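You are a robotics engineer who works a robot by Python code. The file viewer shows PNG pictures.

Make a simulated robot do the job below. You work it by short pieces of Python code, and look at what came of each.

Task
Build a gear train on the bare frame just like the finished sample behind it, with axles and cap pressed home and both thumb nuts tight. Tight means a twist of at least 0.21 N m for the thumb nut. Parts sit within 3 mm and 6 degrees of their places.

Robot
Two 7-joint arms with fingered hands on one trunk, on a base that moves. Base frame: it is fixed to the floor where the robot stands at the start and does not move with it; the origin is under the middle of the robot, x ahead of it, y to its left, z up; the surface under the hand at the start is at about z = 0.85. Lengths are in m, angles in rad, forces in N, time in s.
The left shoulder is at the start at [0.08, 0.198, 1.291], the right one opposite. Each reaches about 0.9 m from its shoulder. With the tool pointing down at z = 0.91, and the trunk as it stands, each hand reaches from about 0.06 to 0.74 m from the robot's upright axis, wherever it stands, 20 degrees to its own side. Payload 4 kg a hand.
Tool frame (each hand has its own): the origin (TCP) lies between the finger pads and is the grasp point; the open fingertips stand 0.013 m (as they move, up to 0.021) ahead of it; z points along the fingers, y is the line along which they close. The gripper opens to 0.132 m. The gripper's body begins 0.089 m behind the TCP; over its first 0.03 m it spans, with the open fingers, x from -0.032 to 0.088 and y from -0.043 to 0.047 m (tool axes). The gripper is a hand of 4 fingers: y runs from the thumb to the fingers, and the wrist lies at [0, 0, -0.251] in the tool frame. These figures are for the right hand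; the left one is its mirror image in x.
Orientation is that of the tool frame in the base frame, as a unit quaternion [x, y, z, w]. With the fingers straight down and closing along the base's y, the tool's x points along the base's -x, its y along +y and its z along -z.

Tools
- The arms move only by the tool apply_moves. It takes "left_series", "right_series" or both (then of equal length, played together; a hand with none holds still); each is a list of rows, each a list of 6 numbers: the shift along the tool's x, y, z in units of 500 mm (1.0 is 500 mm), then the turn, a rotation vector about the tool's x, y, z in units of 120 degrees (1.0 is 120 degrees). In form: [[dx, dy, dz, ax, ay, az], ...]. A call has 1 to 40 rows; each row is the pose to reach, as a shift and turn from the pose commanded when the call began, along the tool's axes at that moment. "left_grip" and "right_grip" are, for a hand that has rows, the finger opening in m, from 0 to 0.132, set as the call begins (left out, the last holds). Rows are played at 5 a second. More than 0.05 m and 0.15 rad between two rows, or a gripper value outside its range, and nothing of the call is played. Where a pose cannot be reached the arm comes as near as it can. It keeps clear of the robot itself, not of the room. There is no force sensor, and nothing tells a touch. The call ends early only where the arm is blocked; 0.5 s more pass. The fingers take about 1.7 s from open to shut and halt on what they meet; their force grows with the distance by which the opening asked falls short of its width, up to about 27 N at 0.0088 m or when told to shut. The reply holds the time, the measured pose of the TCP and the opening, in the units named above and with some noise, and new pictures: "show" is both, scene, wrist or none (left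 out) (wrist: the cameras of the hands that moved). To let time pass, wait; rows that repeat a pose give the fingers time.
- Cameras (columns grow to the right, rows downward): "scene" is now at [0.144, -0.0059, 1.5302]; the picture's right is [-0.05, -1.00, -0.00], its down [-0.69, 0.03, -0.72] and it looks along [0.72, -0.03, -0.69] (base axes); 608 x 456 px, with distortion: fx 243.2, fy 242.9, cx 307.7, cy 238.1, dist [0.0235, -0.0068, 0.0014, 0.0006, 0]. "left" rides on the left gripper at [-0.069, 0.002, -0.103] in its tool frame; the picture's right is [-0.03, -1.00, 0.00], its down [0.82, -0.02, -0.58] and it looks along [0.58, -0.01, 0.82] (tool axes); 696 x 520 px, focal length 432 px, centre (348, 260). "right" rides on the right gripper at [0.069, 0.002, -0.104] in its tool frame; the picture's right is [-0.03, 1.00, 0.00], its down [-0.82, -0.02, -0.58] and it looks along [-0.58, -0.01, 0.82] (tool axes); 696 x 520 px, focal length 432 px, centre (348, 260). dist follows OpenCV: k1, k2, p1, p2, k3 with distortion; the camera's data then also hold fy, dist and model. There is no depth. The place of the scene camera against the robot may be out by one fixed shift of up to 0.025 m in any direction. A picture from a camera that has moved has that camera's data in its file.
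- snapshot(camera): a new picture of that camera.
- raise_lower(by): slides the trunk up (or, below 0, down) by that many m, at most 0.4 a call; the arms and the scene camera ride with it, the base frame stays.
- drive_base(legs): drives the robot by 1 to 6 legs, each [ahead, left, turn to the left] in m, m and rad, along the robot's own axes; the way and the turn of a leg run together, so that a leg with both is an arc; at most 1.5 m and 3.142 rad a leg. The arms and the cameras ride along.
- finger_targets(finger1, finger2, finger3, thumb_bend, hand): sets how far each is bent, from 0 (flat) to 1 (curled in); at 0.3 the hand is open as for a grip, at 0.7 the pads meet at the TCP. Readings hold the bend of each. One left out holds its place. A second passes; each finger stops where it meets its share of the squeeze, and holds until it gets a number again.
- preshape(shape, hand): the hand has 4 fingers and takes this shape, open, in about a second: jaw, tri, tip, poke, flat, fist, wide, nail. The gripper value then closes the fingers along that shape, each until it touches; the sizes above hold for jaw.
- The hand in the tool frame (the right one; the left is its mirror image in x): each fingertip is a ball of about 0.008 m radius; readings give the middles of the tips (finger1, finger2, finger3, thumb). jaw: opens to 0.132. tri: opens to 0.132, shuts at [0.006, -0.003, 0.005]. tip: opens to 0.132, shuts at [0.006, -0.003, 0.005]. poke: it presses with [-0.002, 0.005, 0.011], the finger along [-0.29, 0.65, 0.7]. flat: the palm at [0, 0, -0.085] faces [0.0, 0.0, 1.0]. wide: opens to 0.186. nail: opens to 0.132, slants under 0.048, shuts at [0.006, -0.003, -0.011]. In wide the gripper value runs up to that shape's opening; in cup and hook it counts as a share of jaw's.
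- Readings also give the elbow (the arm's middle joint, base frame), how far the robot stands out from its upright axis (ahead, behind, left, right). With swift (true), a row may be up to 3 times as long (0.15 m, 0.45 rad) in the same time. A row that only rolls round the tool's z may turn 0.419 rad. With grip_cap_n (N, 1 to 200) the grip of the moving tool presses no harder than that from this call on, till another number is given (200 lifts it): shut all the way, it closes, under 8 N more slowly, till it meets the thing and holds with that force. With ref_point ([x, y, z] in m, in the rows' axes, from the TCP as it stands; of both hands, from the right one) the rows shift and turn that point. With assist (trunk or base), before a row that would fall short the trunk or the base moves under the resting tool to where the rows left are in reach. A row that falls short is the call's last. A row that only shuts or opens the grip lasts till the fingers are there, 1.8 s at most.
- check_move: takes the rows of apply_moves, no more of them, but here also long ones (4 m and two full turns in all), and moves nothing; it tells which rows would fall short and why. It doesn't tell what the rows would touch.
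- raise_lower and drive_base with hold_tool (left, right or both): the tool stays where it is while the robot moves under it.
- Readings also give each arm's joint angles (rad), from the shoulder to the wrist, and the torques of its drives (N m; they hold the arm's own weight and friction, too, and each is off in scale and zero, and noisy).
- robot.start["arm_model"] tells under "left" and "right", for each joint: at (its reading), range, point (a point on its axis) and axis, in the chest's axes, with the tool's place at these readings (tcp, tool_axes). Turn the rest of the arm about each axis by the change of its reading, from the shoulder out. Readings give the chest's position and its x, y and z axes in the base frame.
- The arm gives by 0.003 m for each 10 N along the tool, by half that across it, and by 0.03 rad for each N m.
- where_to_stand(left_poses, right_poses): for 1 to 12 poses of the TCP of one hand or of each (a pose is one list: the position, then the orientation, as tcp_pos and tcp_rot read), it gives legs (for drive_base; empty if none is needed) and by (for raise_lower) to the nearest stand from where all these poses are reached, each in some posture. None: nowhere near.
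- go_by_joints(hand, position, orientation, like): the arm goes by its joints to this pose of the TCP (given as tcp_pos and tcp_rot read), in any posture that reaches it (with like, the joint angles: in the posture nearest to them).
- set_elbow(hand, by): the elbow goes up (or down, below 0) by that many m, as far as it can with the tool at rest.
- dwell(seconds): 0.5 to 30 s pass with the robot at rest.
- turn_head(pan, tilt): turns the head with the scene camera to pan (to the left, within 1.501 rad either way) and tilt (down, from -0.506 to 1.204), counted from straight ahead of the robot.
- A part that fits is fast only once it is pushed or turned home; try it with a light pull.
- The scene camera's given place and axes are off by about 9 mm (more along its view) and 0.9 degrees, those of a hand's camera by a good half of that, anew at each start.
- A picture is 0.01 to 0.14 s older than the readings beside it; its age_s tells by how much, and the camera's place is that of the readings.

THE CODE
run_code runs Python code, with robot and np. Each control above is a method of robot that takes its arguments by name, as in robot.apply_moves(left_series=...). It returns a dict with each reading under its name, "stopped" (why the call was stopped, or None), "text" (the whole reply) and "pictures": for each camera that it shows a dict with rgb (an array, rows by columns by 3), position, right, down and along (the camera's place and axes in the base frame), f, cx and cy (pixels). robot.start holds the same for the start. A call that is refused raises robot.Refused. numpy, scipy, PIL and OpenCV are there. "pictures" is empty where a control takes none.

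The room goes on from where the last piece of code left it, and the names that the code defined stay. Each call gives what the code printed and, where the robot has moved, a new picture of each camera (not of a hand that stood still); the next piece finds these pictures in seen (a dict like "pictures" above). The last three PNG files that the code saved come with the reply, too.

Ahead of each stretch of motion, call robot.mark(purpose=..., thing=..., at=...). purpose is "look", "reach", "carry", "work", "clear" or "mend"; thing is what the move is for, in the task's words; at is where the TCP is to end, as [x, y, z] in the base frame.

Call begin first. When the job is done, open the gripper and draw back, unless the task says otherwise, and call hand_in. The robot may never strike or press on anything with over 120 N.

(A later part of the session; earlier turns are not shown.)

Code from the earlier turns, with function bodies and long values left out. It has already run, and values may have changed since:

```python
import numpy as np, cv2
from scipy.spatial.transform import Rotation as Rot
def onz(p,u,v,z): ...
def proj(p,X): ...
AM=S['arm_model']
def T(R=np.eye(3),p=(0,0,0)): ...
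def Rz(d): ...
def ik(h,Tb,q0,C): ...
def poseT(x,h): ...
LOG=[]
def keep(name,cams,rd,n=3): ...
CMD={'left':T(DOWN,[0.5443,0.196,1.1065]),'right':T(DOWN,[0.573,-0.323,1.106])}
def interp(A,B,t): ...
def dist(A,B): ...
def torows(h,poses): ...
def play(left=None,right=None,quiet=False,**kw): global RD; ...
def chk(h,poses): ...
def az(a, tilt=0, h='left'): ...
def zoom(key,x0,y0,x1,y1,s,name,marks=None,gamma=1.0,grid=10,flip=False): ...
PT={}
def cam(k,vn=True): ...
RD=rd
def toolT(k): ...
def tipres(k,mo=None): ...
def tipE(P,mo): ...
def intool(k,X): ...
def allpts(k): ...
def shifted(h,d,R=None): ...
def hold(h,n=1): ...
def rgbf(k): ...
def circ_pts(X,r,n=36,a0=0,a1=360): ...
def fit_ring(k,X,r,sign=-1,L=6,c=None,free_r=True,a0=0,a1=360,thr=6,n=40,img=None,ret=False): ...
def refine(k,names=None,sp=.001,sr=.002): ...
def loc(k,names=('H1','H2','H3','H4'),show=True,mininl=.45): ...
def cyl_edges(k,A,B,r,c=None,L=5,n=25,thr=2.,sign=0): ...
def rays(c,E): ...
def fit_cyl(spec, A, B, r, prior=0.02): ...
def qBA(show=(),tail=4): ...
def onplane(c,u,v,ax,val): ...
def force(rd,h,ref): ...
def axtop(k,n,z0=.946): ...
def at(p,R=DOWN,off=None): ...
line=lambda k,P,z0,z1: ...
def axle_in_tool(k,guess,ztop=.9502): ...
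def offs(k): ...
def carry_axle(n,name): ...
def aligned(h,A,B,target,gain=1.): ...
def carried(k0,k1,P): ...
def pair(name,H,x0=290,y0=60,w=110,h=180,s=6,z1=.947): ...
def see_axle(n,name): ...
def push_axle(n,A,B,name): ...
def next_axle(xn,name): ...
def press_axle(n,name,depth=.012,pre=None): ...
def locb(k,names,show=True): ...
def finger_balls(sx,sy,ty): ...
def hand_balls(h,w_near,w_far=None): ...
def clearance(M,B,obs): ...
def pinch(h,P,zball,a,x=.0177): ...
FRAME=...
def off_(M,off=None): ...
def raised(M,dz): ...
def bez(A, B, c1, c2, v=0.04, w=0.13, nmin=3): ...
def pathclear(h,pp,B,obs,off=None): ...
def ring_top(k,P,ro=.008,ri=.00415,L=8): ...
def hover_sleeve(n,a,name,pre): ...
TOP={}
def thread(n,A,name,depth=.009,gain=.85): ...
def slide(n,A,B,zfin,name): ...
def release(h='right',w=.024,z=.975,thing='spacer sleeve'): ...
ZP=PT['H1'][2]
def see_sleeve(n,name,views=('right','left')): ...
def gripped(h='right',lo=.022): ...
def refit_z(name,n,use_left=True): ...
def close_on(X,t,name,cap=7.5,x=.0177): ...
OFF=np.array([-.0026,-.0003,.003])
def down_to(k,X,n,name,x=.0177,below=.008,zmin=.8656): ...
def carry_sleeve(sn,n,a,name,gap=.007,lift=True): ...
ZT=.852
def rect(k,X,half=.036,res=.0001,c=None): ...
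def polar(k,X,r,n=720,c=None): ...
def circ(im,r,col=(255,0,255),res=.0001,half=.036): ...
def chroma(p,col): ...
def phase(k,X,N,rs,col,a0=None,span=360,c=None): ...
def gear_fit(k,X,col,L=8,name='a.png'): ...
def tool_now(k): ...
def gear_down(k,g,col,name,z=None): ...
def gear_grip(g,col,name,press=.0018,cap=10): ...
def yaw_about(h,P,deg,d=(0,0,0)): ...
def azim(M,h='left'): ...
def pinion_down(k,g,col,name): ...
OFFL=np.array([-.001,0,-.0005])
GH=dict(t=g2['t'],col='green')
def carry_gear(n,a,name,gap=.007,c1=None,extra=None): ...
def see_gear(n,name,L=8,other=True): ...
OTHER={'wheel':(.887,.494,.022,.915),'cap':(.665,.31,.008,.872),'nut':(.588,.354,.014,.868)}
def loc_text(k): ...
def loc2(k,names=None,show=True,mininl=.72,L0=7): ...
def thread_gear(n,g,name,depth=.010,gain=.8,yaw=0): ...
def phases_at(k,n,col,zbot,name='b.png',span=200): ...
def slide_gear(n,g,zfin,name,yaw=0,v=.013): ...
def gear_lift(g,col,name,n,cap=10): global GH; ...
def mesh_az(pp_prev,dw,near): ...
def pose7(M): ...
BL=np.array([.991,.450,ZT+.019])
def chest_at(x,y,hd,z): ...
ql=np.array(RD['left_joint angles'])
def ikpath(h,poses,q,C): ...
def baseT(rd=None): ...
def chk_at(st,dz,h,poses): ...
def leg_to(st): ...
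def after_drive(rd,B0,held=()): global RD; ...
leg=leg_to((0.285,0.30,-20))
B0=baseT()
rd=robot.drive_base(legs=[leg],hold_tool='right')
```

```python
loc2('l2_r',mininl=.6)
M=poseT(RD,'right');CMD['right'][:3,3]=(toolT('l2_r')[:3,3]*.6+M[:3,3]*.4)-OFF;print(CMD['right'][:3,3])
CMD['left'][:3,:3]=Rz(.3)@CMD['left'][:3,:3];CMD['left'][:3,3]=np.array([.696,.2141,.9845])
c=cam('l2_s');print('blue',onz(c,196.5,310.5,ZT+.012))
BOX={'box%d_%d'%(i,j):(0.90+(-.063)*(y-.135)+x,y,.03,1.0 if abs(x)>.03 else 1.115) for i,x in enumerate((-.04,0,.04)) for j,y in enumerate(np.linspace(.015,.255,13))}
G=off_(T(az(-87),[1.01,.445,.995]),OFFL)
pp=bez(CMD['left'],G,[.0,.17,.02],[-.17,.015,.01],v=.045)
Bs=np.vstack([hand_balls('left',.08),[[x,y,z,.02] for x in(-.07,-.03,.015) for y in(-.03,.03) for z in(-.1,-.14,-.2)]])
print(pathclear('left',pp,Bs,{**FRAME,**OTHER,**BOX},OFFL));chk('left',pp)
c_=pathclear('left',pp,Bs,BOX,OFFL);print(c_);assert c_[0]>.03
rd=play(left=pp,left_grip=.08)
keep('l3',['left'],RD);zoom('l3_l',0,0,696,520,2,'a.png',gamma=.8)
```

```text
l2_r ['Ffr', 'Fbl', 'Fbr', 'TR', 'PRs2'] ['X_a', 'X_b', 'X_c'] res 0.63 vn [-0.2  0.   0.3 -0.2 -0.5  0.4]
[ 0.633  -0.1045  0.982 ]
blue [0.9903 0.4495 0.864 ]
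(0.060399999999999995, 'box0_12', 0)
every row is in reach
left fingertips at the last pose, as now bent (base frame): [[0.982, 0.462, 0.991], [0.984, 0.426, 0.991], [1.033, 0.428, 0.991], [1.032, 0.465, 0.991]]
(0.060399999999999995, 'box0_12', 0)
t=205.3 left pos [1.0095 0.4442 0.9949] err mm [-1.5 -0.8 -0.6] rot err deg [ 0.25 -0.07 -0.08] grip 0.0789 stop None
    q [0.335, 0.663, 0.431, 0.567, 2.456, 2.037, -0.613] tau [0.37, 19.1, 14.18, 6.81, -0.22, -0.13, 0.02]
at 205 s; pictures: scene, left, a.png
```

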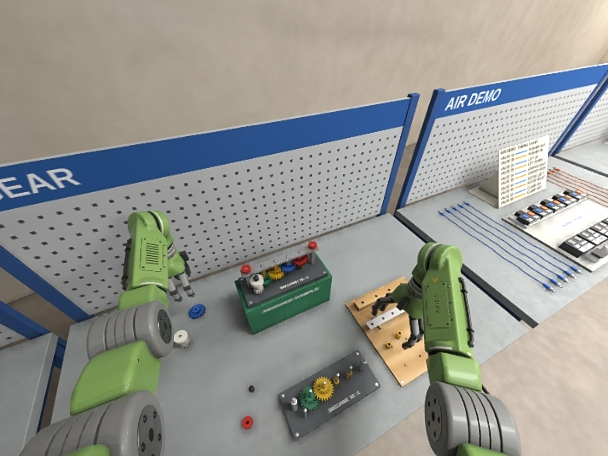

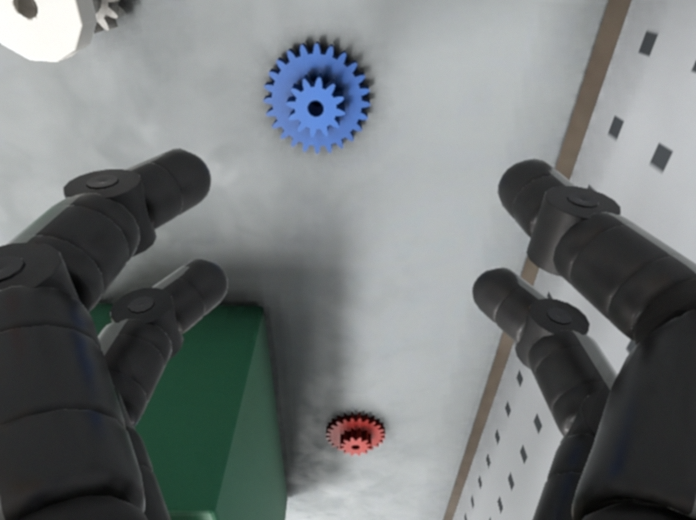

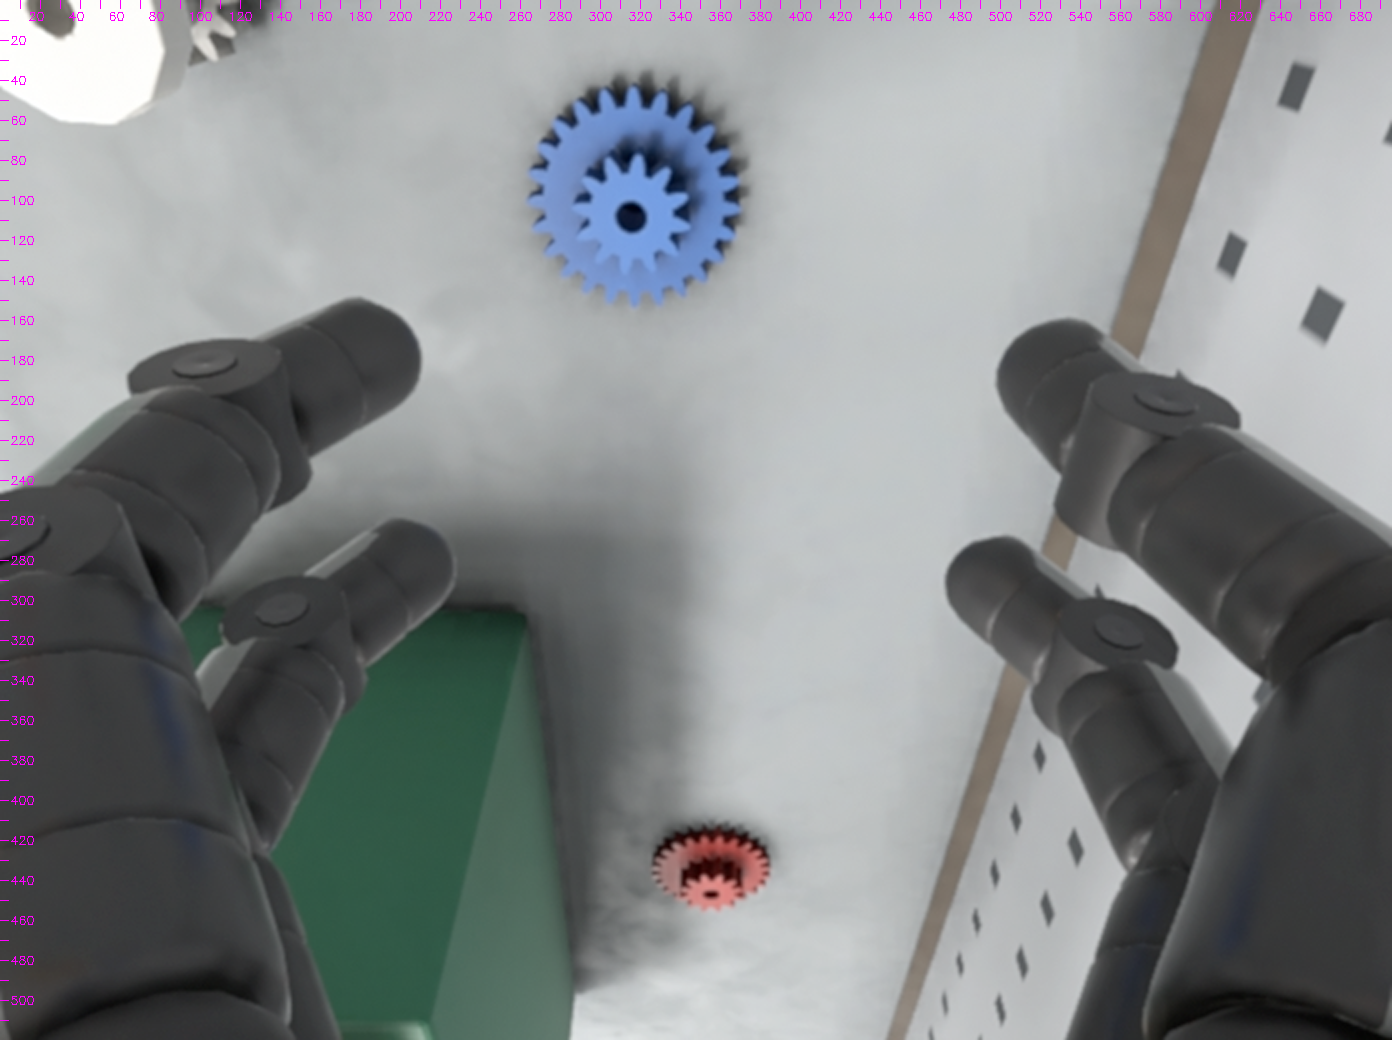

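```python
k='l3_l';c=cam(k)
RG=onz(c,355.5,446.7,ZT+.019);print('red',RG)
for nm,(u,v,z) in dict(box_bl=(263,305,ZT),box_br=(287,495,ZT),box_l=(100,301,ZT),box_top_bl=(214,512,1.0),edge1=(608,0,ZT),edge2=(443,519,ZT),peg1=(630,0,ZT),peg2=(452,519,ZT)).items(): print(nm,onz(c,u,v,z))
g=gear_fit(k,onz(c,315,108,ZT+.019),'blue',L=4,name='b.png')
print(azim(toolT(k)),(g['pp']+15-90-azim(toolT(k))+15)%30-15)
print('red phase',phase(k,RG,12,(.012,.013,.014),'red'),phase(k,RG-[0,0,.0103],24,(.0255,.0265),'red'))
zoom(k,310,400,400,470,12,'a.png',marks=[(proj(c,circ_pts(RG,.0153,24)),(255,0,255)),(proj(c,circ_pts(RG-[0,0,.011],.0287,48)),(0,255,255))],gamma=.8)
```

```text
red [1.041  0.1407 0.871 ]
box_bl [0.9568 0.2935 0.852 ]
box_br [0.9749 0.0046 0.852 ]
box_l [0.8347 0.2874 0.852 ]
box_top_bl [0.9571 0.2926 1.    ]
edge1 [1.1315 0.507  0.852 ]
edge2 [ 1.1654 -0.0387  0.852 ]
peg1 [1.1422 0.5079 0.852 ]
peg2 [ 1.1764 -0.0377  0.852 ]
blue bore [0.9916 0.4487 0.871 ] inl 1.0 wheel offset mm [0.08 0.36] wheel phase 2.6 (16.6) pinion phase 25.2 (13.8) in tool [-0.0033  0.0188  0.1232]
-87.1238737153367 7.303515154252402
red phase (np.float64(19.48908746323824), np.float64(3.1848670238184655)) (np.float64(12.42239511567527), np.float64(1.9942546985841725))
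at 205 s; pictures: b.png, a.png
```

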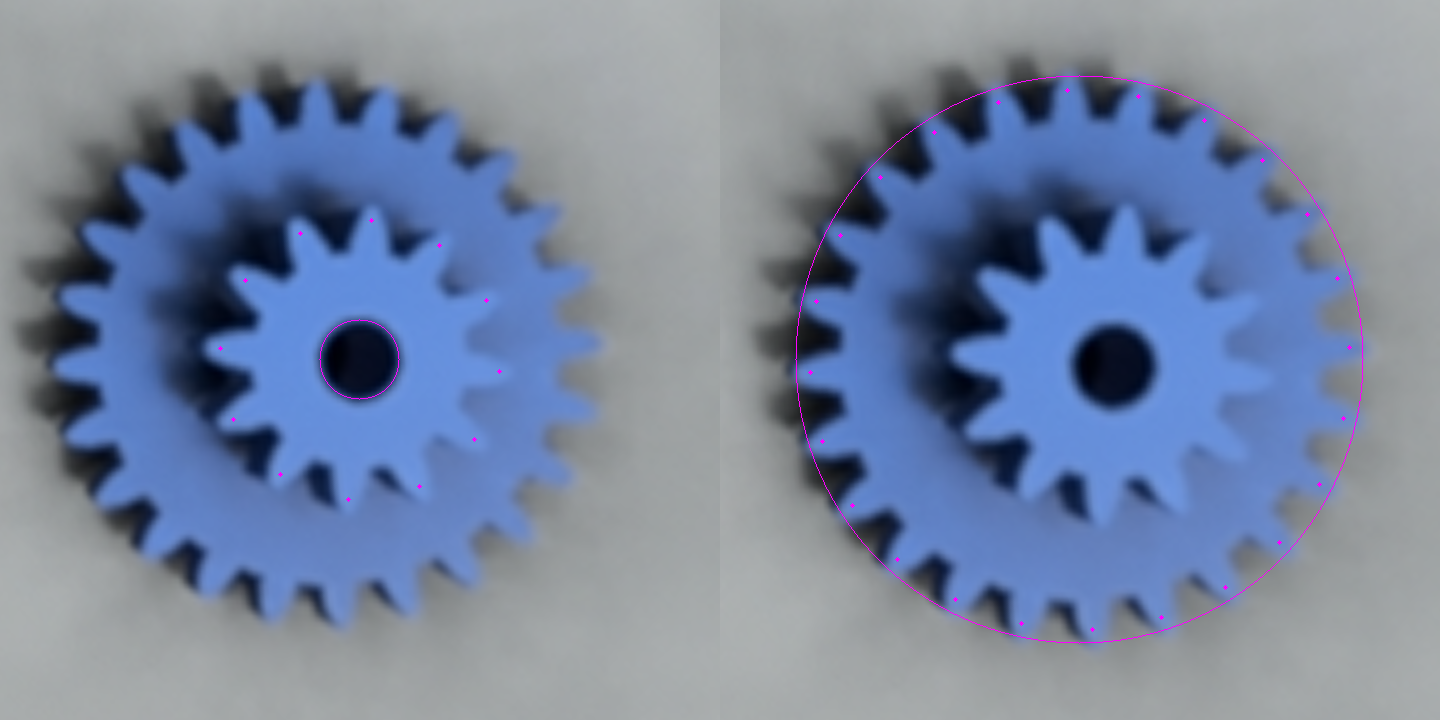

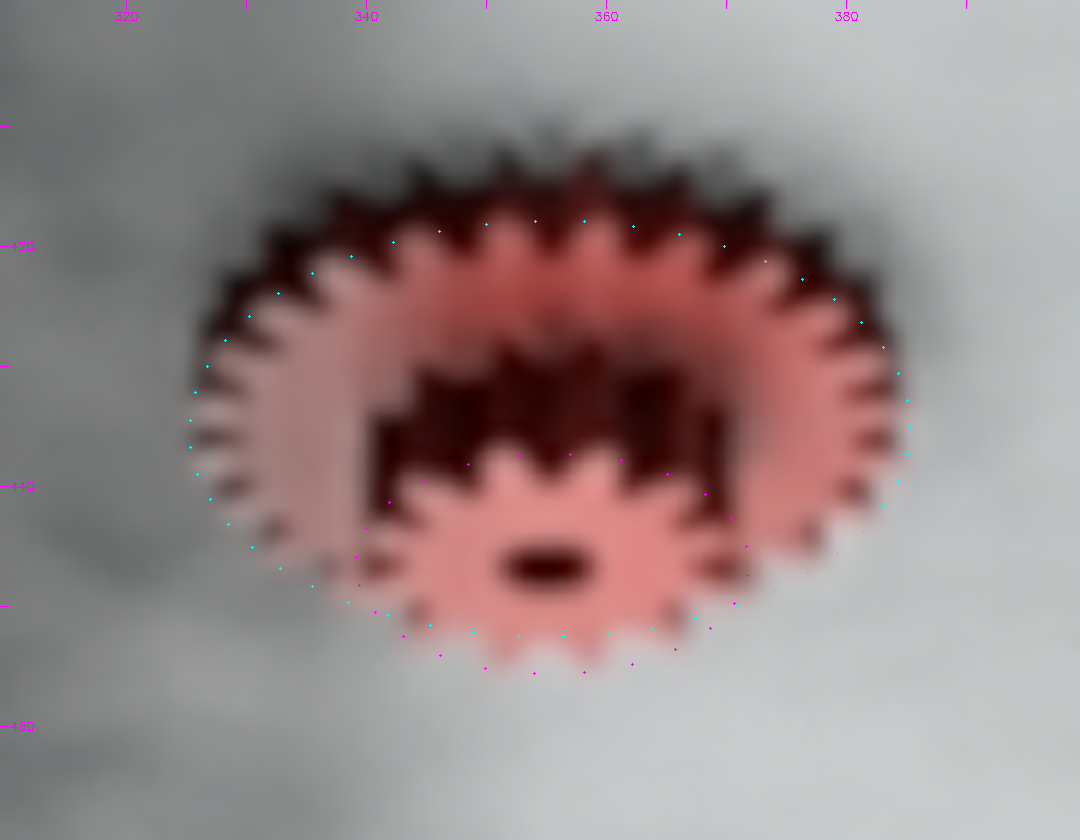

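```python
BL=g['X'];a=azim(toolT(k))+7.3
G=off_(pinch('left',BL,.893,a),OFFL);d=G[:3,3]-CMD['left'][:3,3]
pp=bez(CMD['left'],G,[d[0]*.6,d[1]*.6,-.02],[0,0,.04],v=.035);chk('left',pp+[raised(G,-.026)])
rd=play(left=pp,left_grip=.04)
keep('l4',['left'],RD);k='l4_l';g=gear_fit(k,BL,'blue');print(offs(k))
```

```text
every row is in reach
left fingertips at the last pose, as now bent (base frame): [[0.943, 0.44, 0.868], [0.949, 0.405, 0.868], [1.044, 0.422, 0.868], [1.037, 0.458, 0.868]]
t=207.2 left pos [0.9935 0.4319 0.8983] err mm [-2.2  0.6 -0.2] rot err deg [-0.09  0.07 -0.2 ] grip 0.039 stop None
    q [0.314, 0.721, 0.171, 0.536, 2.62, 1.714, -0.307] tau [0.62, 18.31, 13.45, 6.25, -0.09, -0.23, 0.04]
blue bore [0.9902 0.4487 0.871 ] inl 1.0 wheel offset mm [-0.11  0.47] wheel phase 2.3 (15.7) pinion phase 25.0 (12.5) in tool [-0.0161 -0.0003  0.0272]
[-0.0027  0.0011 -0.0002]
at 207 s; pictures: scene, left, a.png
```

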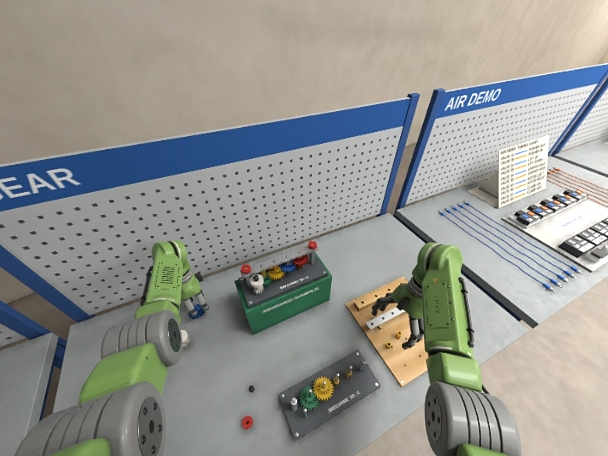

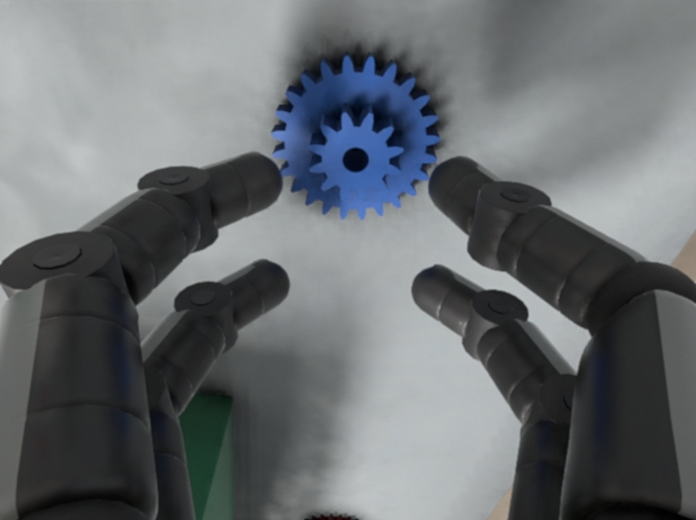

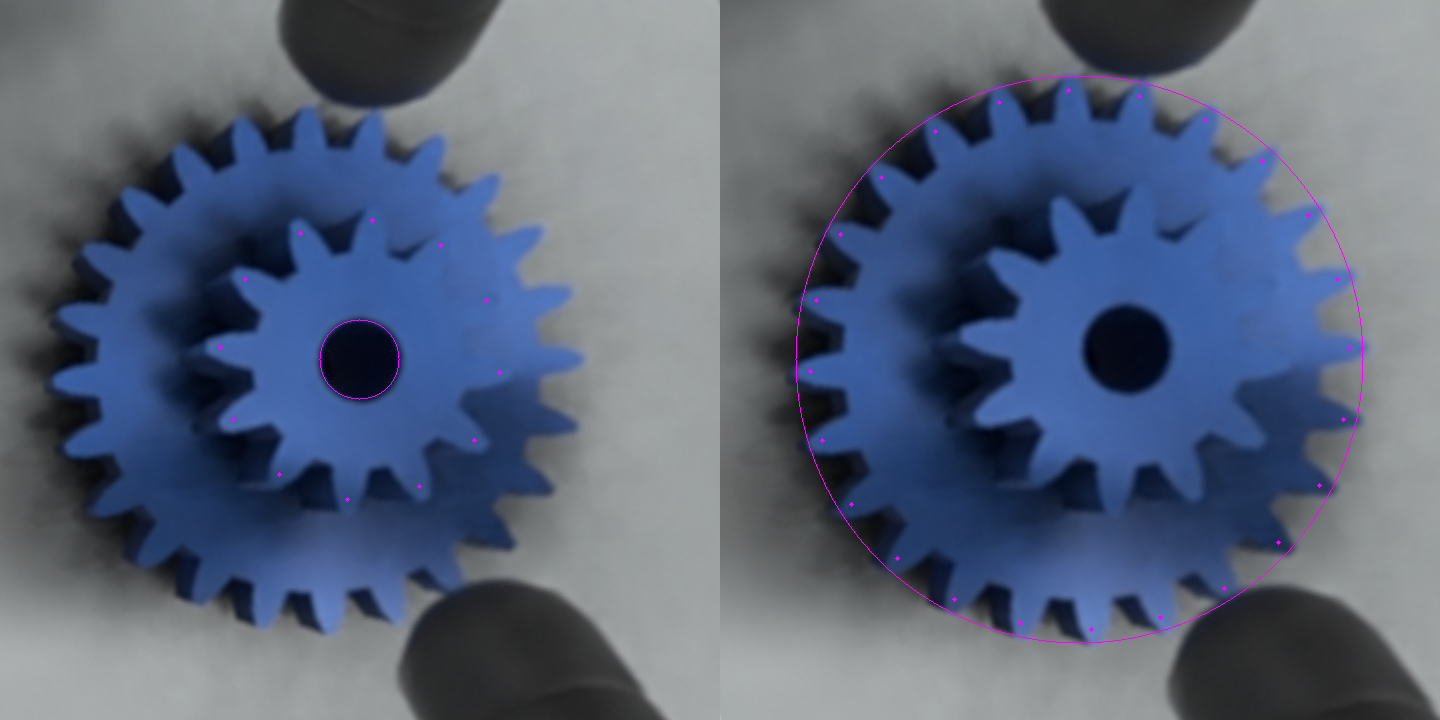

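```python
g=pinion_down('l4_l',g,'blue','l5')
if abs(g['t'][0]+.0178)<.0013 and abs(g['t'][1])<.002 and g['t'][2]<.0045:
    g=gear_grip(g,'blue','l6',press=.001,cap=7.5)
```

```text
move [ 0.0006 -0.0016 -0.025 ] yaw 0.21449641437904887
t=208.4 left pos [0.9943 0.4306 0.8726] err mm [-2.   0.9 -0.9] rot err deg [-0.09  0.07  0.07] grip 0.0354 stop None
    q [0.311, 0.852, 0.019, 0.435, 2.686, 1.553, -0.229] tau [-0.01, 18.4, 13.16, 6.17, -0.12, -0.18, 0.04]
F [-0.3166  0.8607  0.2054] [[-0.017, 0.0258, 0.0051], [0.0186, 0.0255, 0.0047], [0.0177, -0.0265, 0.0059], [-0.0185, -0.0258, 0.0052]]
blue bore [0.9926 0.4477 0.871 ] inl 1.0 wheel offset mm [-0.17  0.66] wheel phase 2.5 (9.9) pinion phase 25.1 (12.4) in tool [-0.0176  0.0003  0.0039]
tool z 0.8739992478576298
t=210.5 left pos [0.9941 0.4287 0.8726] err mm [-2.2 -1.   0.1] rot err deg [-0.09  0.07  0.07] grip 0.0176 stop None
    q [0.311, 0.853, 0.016, 0.433, 2.688, 1.55, -0.227] tau [-0.01, 19.02, 12.44, 6.26, -0.05, -0.22, 0.03]
F [-0.0574  0.0198 -0.0521] [[-0.0177, 0.0212, 0.0053], [0.0181, 0.0039, 0.0053], [0.0175, -0.0061, 0.005], [-0.0181, -0.0213, 0.0049]]
blue bore [0.9919 0.4479 0.871 ] inl 1.0 wheel offset mm [-0.24  0.85] wheel phase 2.2 (7.8) pinion phase 24.9 (12.7) in tool [-0.018  -0.0002  0.003 ]
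at 211 s; pictures: scene, left, a.png
```

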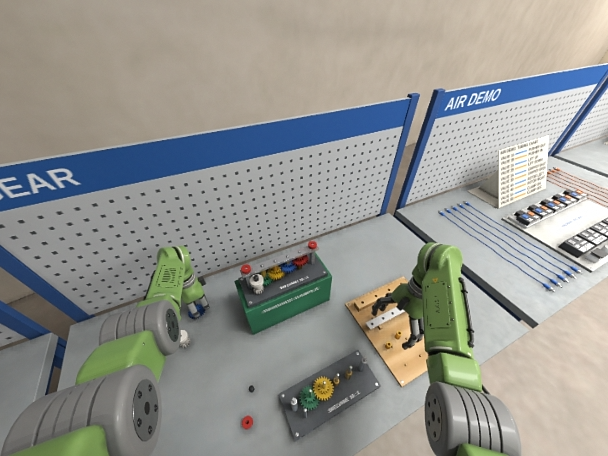

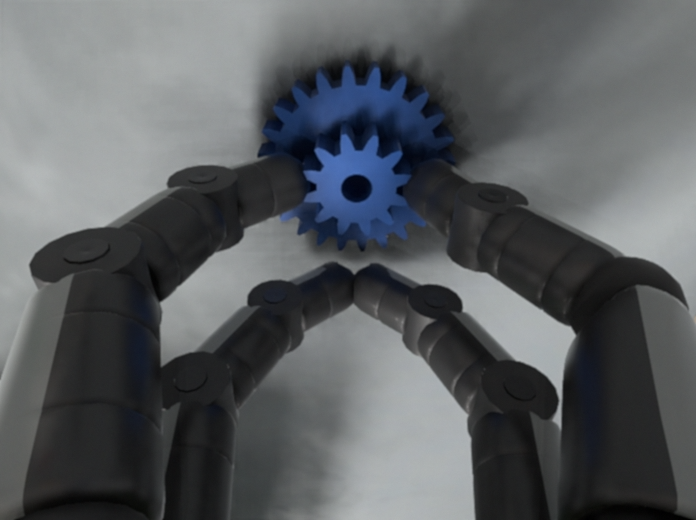

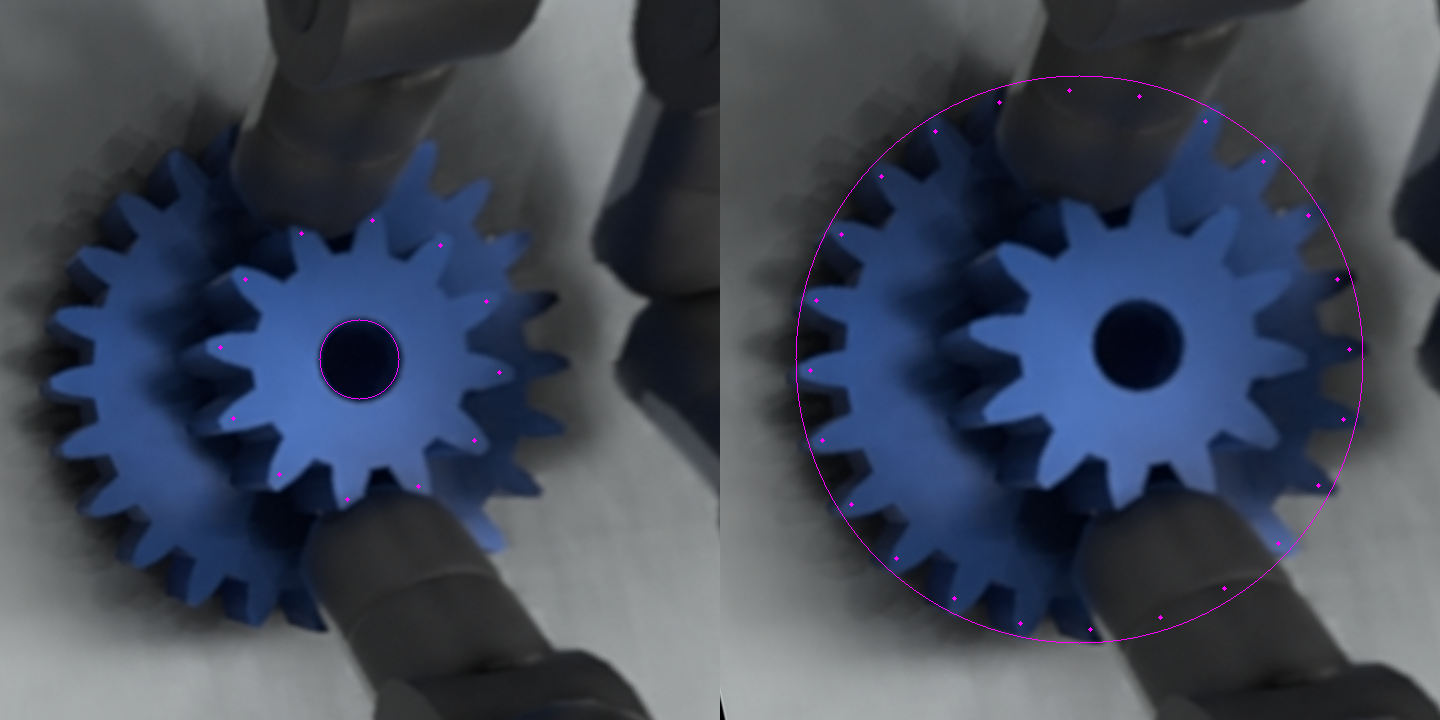

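```python
g=gear_lift(g,'blue','l7','H3')
dw=(g['pw']-azim(toolT('l7_l')))%15;print('dw',dw,mesh_az(20.5,dw,-21))
obs={k:v for k,v in FRAME.items() if k not in('s1','s2','s3','H3')}
for a in np.arange(-26,-14,1.):
    M=T(az(a),np.r_[TOP['H3'][:2],ZP+.049]-az(a)@GH['t'])
    print(a,[clearance(raised(M,dz),hand_balls('left',w,wf),obs) for dz,w,wf in((0,.025,0),(.015,.025,0),(0,.034,.034))])
```

```text
t=213.0 left pos [0.9942 0.4301 0.8909] err mm [-2.1  0.4  0.4] rot err deg [-0.09  0.07  0.07] grip 0.0161 stop None
    q [0.311, 0.754, 0.133, 0.511, 2.637, 1.674, -0.279] tau [0.15, 19.09, 12.81, 6.23, 0.01, -0.22, 0.05]
[[-0.0179, 0.0203, 0.0049], [0.0184, 0.0038, 0.0055], [0.0183, -0.0057, 0.0045], [-0.0179, -0.0206, 0.0055]]
blue bore [0.9926 0.4481 0.8883] inl 1.0 wheel offset mm [-0.29  0.98] wheel phase 2.2 (7.3) pinion phase 25.0 (10.9) in tool [-0.0181 -0.0001  0.003 ]
az -79.49690271185337
dw 6.666790390338349 (2.6499999999999915, np.float64(-19.016790390338357))
-26.0 [(0.0027, 'H4'), (0.006, 'H4'), (0.0028, 'H4')]
-25.0 [(0.0034, 'H4'), (0.0062, 'H2'), (0.0032, 'p2')]
-24.0 [(0.0040999999999999995, 'H4'), (0.0055, 'H2'), (0.0029, 'p2')]
-23.0 [(0.0046, 'H2'), (0.004900000000000001, 'H2'), (0.0027, 'p2')]
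-22.0 [(0.004, 'H2'), (0.0043, 'H2'), (0.0024, 'p2')]
-21.0 [(0.0033, 'H2'), (0.0037, 'H2'), (0.0022, 'p2')]
-20.0 [(0.0027, 'H2'), (0.0031, 'H2'), (0.002, 'p2')]
-19.0 [(0.002, 'H2'), (0.0025, 'H2'), (0.0018, 'p2')]
-18.0 [(0.0013, 'H2'), (0.0019, 'H2'), (0.0017, 'p2')]
-17.0 [(0.0007, 'H2'), (0.0012, 'H2'), (0.001, 'H2')]
-16.0 [(-0.0, 'H2'), (0.0006, 'H2'), (0.0004, 'H2')]
-15.0 [(-0.0007, 'H2'), (0.0, 'H2'), (-0.0003, 'H2')]
at 213 s; pictures: scene, left, a.png
```

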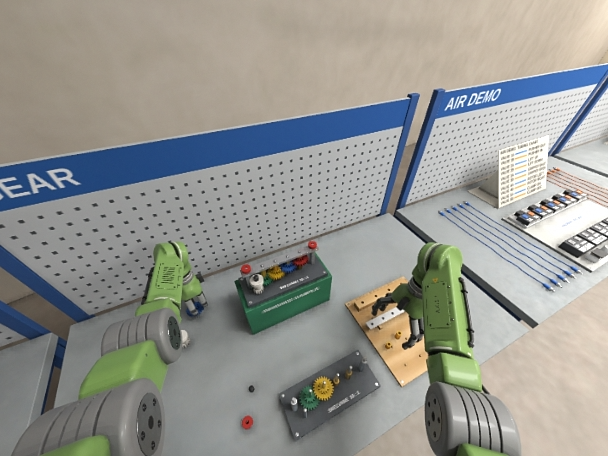

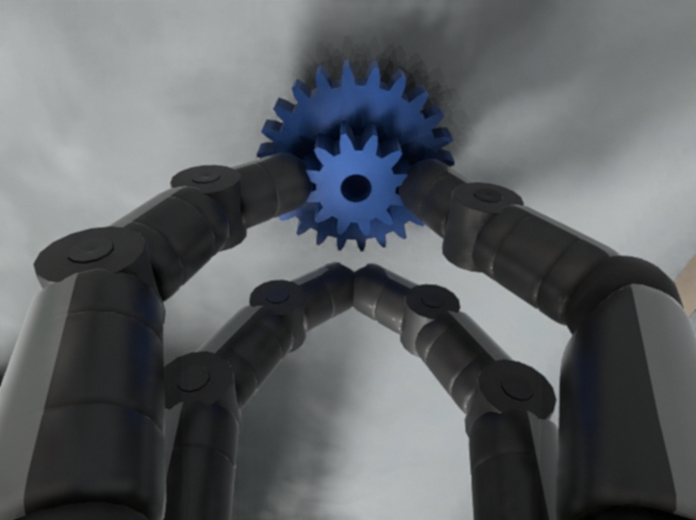

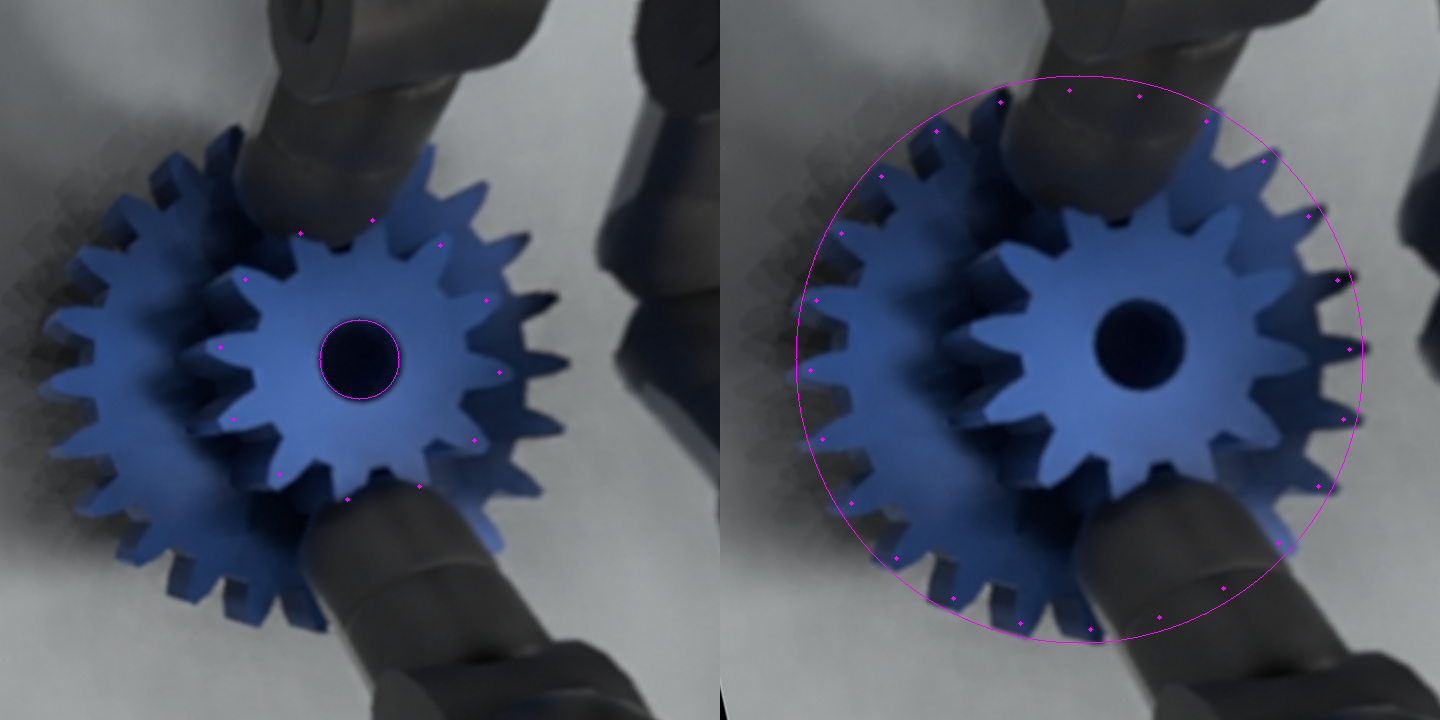

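```python
from scipy.interpolate import CubicSpline
def spl(A,B,ways,v=.042,w=.13,rot=(0,1)):
    P=np.vstack([A[:3,3],*ways,B[:3,3]]);s=np.r_[0,np.cumsum(np.linalg.norm(np.diff(P,axis=0),axis=1)**.5)];cs=CubicSpline(s,P,bc_type='natural')
    Q=cs(np.linspace(0,s[-1],400));L=np.r_[0,np.cumsum(np.linalg.norm(np.diff(Q,axis=0),axis=1))]
    n=int(np.ceil(max(L[-1]/v,dist(A,B)[1]/w/(rot[1]-rot[0]))))+1;f=np.r_[.6,np.ones(n-2),.45];u=np.cumsum(f)/f.sum();out=[]
    for x in u:
        M=interp(A,B,float(np.clip((x-rot[0])/(rot[1]-rot[0]),0,1)));M[:3,3]=[np.interp(x*L[-1],L,Q[:,i]) for i in range(3)];out.append(M)
    return out
BOX={}
for i,x in enumerate((-.04,0,.04)):
    for j,y in enumerate(np.linspace(.022,.272,14)): BOX['box%d_%d'%(i,j)]=(0.9055-.063*(y-.148)+x,y,.027,1.0 if x<-.03 else 1.115)
def gear_balls(t,wn=.025): return np.vstack([hand_balls('left',wn,0),[[t[0]+.0245*np.cos(q),t[1]+.0245*np.sin(q),t[2]+.015,.0045] for q in np.linspace(0,6.28,30)]])
BODY=np.array([[x,y,z,.02] for x in(-.07,-.03,.015) for y in(-.03,.03) for z in(-.1,-.14,-.2)])
def gear_goal(n,a,gap=.007,off=None):
    t=GH['t'];R=az(a);return off_(T(R,TOP[n]+[0,0,gap]-R@(t+[0,0,.019])),OFFL if off is None else off)
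G=gear_goal('H3',-20,off=np.array([-.002,0,-.001]))
pp=spl(CMD['left'],G,[(.955,.425,.965),(.76,.35,1.02),(.635,.15,1.012)])
Bs=np.vstack([gear_balls(GH['t']),BODY])
print([pathclear('left',pp[:-1],Bs,o,OFFL) for o in (FRAME,OTHER,BOX)]);chk('left',pp);print([np.round(p[:3,3],3).tolist() for p in pp])
```

```text
[(0.0184, 'H2', 14), (0.0404, 'wheel', 2), (0.06620000000000001, 'box0_13', 6)]
every row is in reach
left fingertips at the last pose, as now bent (base frame): [[0.58, 0.078, 0.972], [0.62, 0.081, 0.972], [0.623, 0.091, 0.972], [0.594, 0.116, 0.972]]
[[0.989, 0.429, 0.914], [0.97, 0.427, 0.95], [0.938, 0.422, 0.976], [0.901, 0.415, 0.992], [0.863, 0.404, 1.003], [0.825, 0.389, 1.01], [0.789, 0.37, 1.016], [0.755, 0.346, 1.021], [0.727, 0.317, 1.023], [0.702, 0.284, 1.025], [0.681, 0.248, 1.025], [0.662, 0.211, 1.022], [0.645, 0.174, 1.018], [0.629, 0.137, 1.008], [0.614, 0.105, 0.988], [0.607, 0.091, 0.977]]
at 213 s; pictures: scene
```

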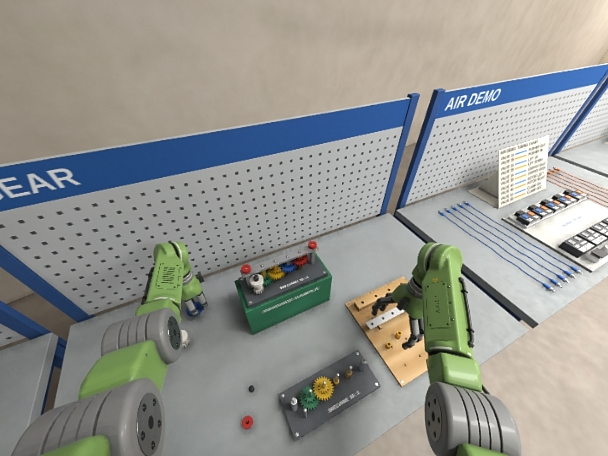

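```python
rd=play(left=pp);print(rd['left_fingertips']);g=see_gear('H3','l8')
print(phases_at('l8_l','H2','yellow',ZP+.020,name='d.png',span=160))
```

```text
t=216.6 left pos [0.6044 0.0902 0.9787] err mm [-2.4 -1.1  1.4] rot err deg [-0.02 -0.11 -0.04] grip 0.0162 stop None
    q [-0.771, -0.206, 0.913, 1.208, 2.182, 2.464, 1.388] tau [0.47, 9.75, 12.73, 6.08, 0.02, -0.04, -0.04]
[[-0.0178, 0.0194, 0.0051], [0.0184, 0.0038, 0.0055], [0.0183, -0.0057, 0.0045], [-0.0179, -0.0206, 0.0055]]
l8_l ['Ffr', 'Fbl', 'T1', 'T2'] [] res 0.81 vn [-1.3 -0.9  0.  -0.8  2.4  0.3]
blue bore [0.5864 0.0976 0.9757] inl 1.0 wheel offset mm [-1.21 -0.35] wheel phase 1.9 (13.7) pinion phase 25.5 (12.3) in tool [-0.0182 -0.0004  0.003 ]
tool [0.6034 0.0909 0.9787] off [-0.003  -0.0007  0.0014] az -20.1 bottom err mm [-1.3718  0.0582  9.4062]
yellow wheel phase 13.6 (19.6) pinion phase 22.1 (15.6)
(np.float64(13.608486601807048), np.float64(22.105931610061294))
at 217 s; pictures: scene, left, a.png, c.png, d.png
```

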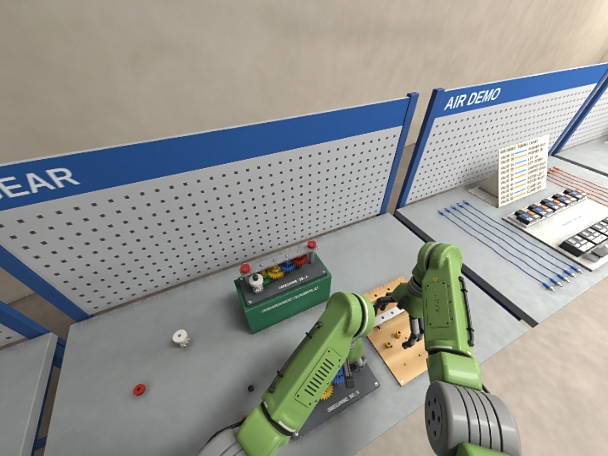

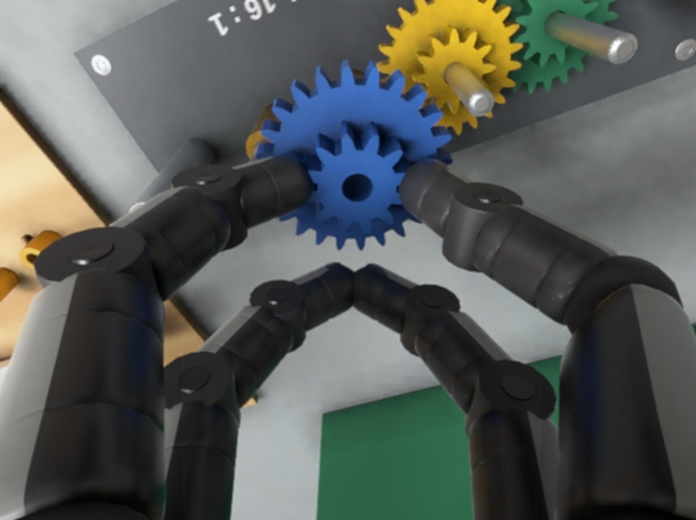

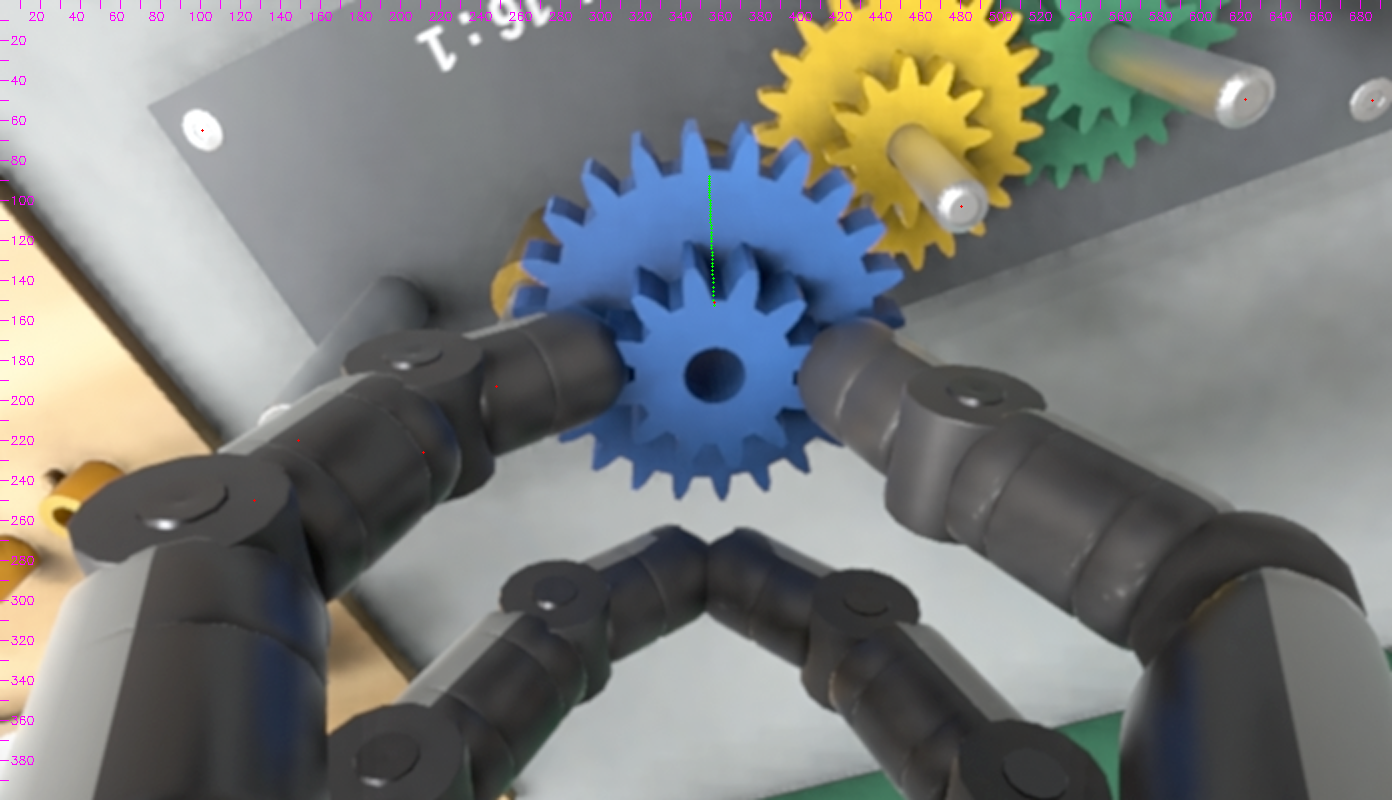

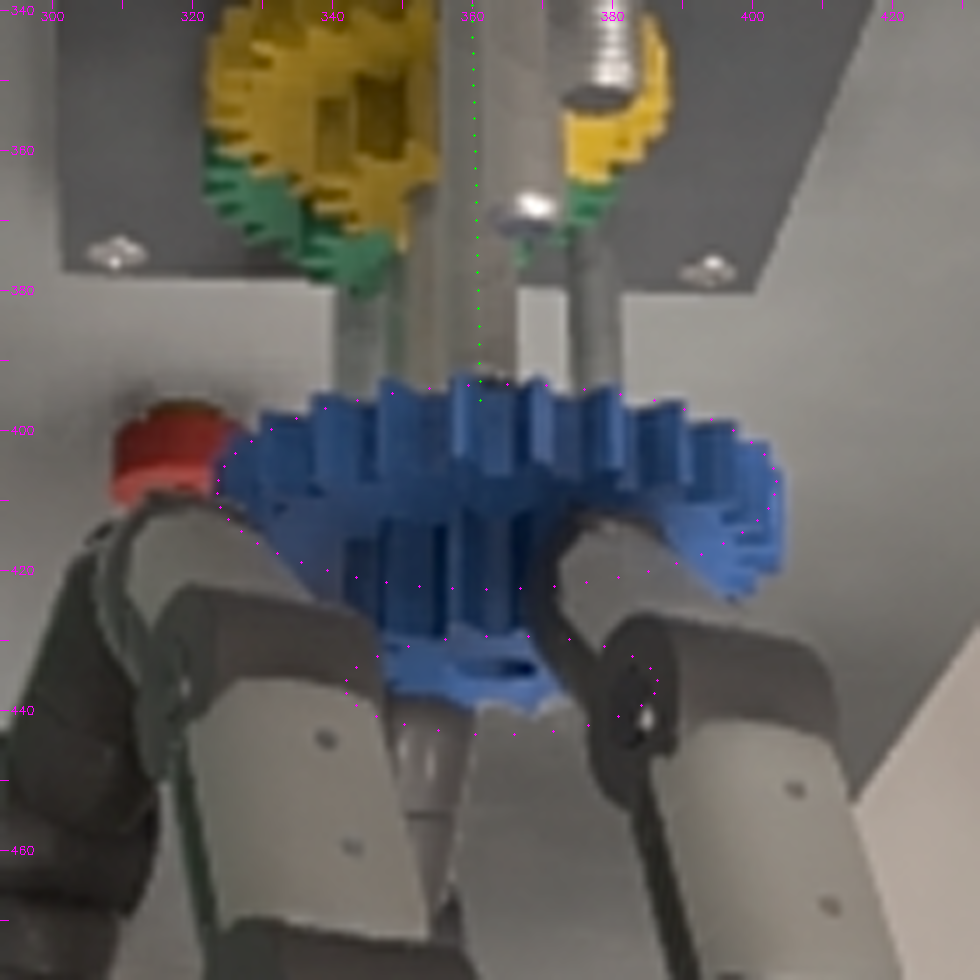

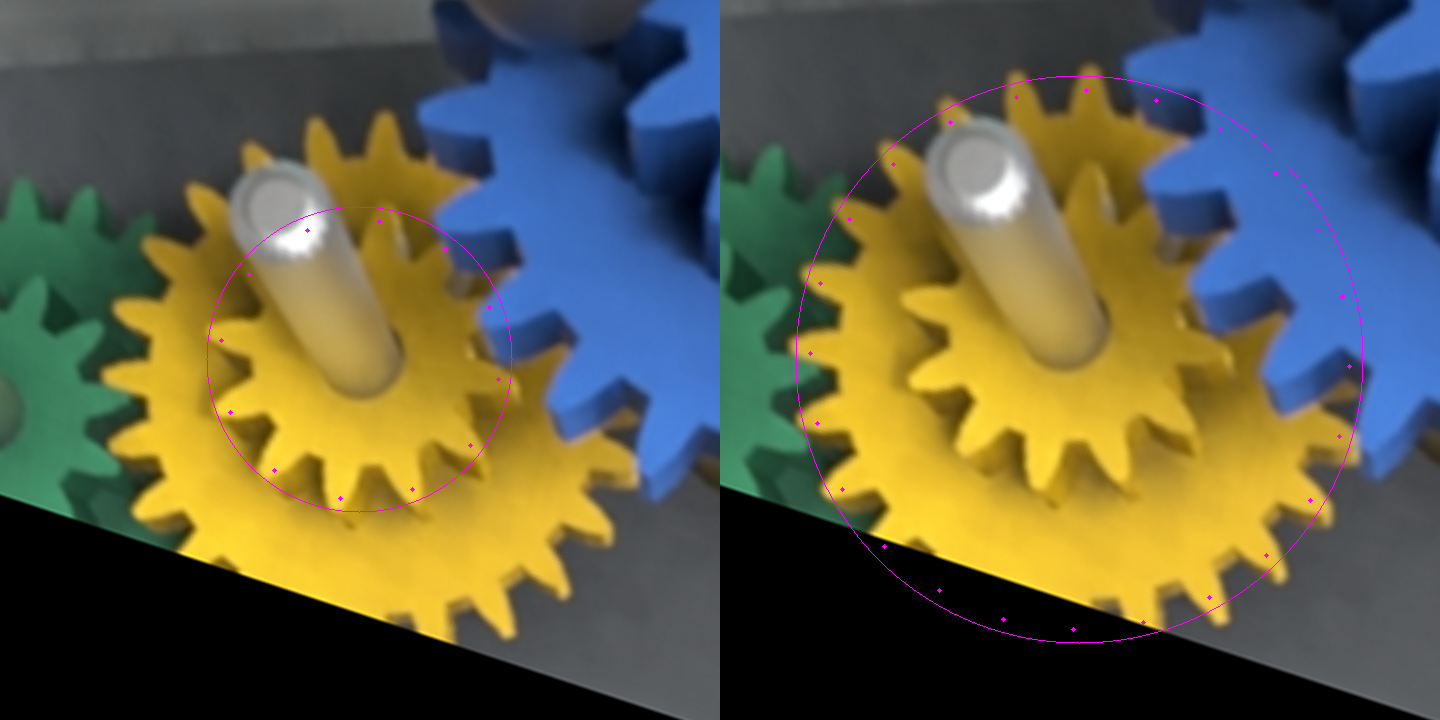

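```python
g,F=thread_gear('H3',g,'l9',gain=.95)
```

```text
t=218.7 left pos [0.6067 0.0908 0.9581] err mm [-1.4 -0.5  0.2] rot err deg [ 0.04  0.23 -0.04] grip 0.0147 stop None
    q [-0.764, -0.182, 0.833, 1.222, 2.246, 2.382, 1.442] tau [0.09, 9.76, 12.74, 6.7, -0.13, -0.11, 0.03]
F [ 0.6471 -0.1024 -0.9049] [[-0.0175, 0.0202, 0.0056], [0.0184, 0.0038, 0.0055], [0.0183, -0.0057, 0.0045], [-0.0193, -0.019, 0.0055]]
l9_l ['Ffr', 'T1', 'T2'] [] res 0.43 vn [-0.9 -1.7  0.7  0.3  0.4 -0. ]
blue bore [0.5872 0.098  0.955 ] inl 1.0 wheel offset mm [-0.95  0.16] wheel phase 3.2 (12.8) pinion phase 26.6 (12.0) in tool [-0.0192  0.0004  0.003 ]
tool [0.6054 0.0918 0.958 ] off [-0.0022  0.0001  0.0001] az -20.1 bottom err mm [ -0.6698   0.3799 -11.3029]
at 219 s; pictures: scene, left, b.png, a.png, c.png
```

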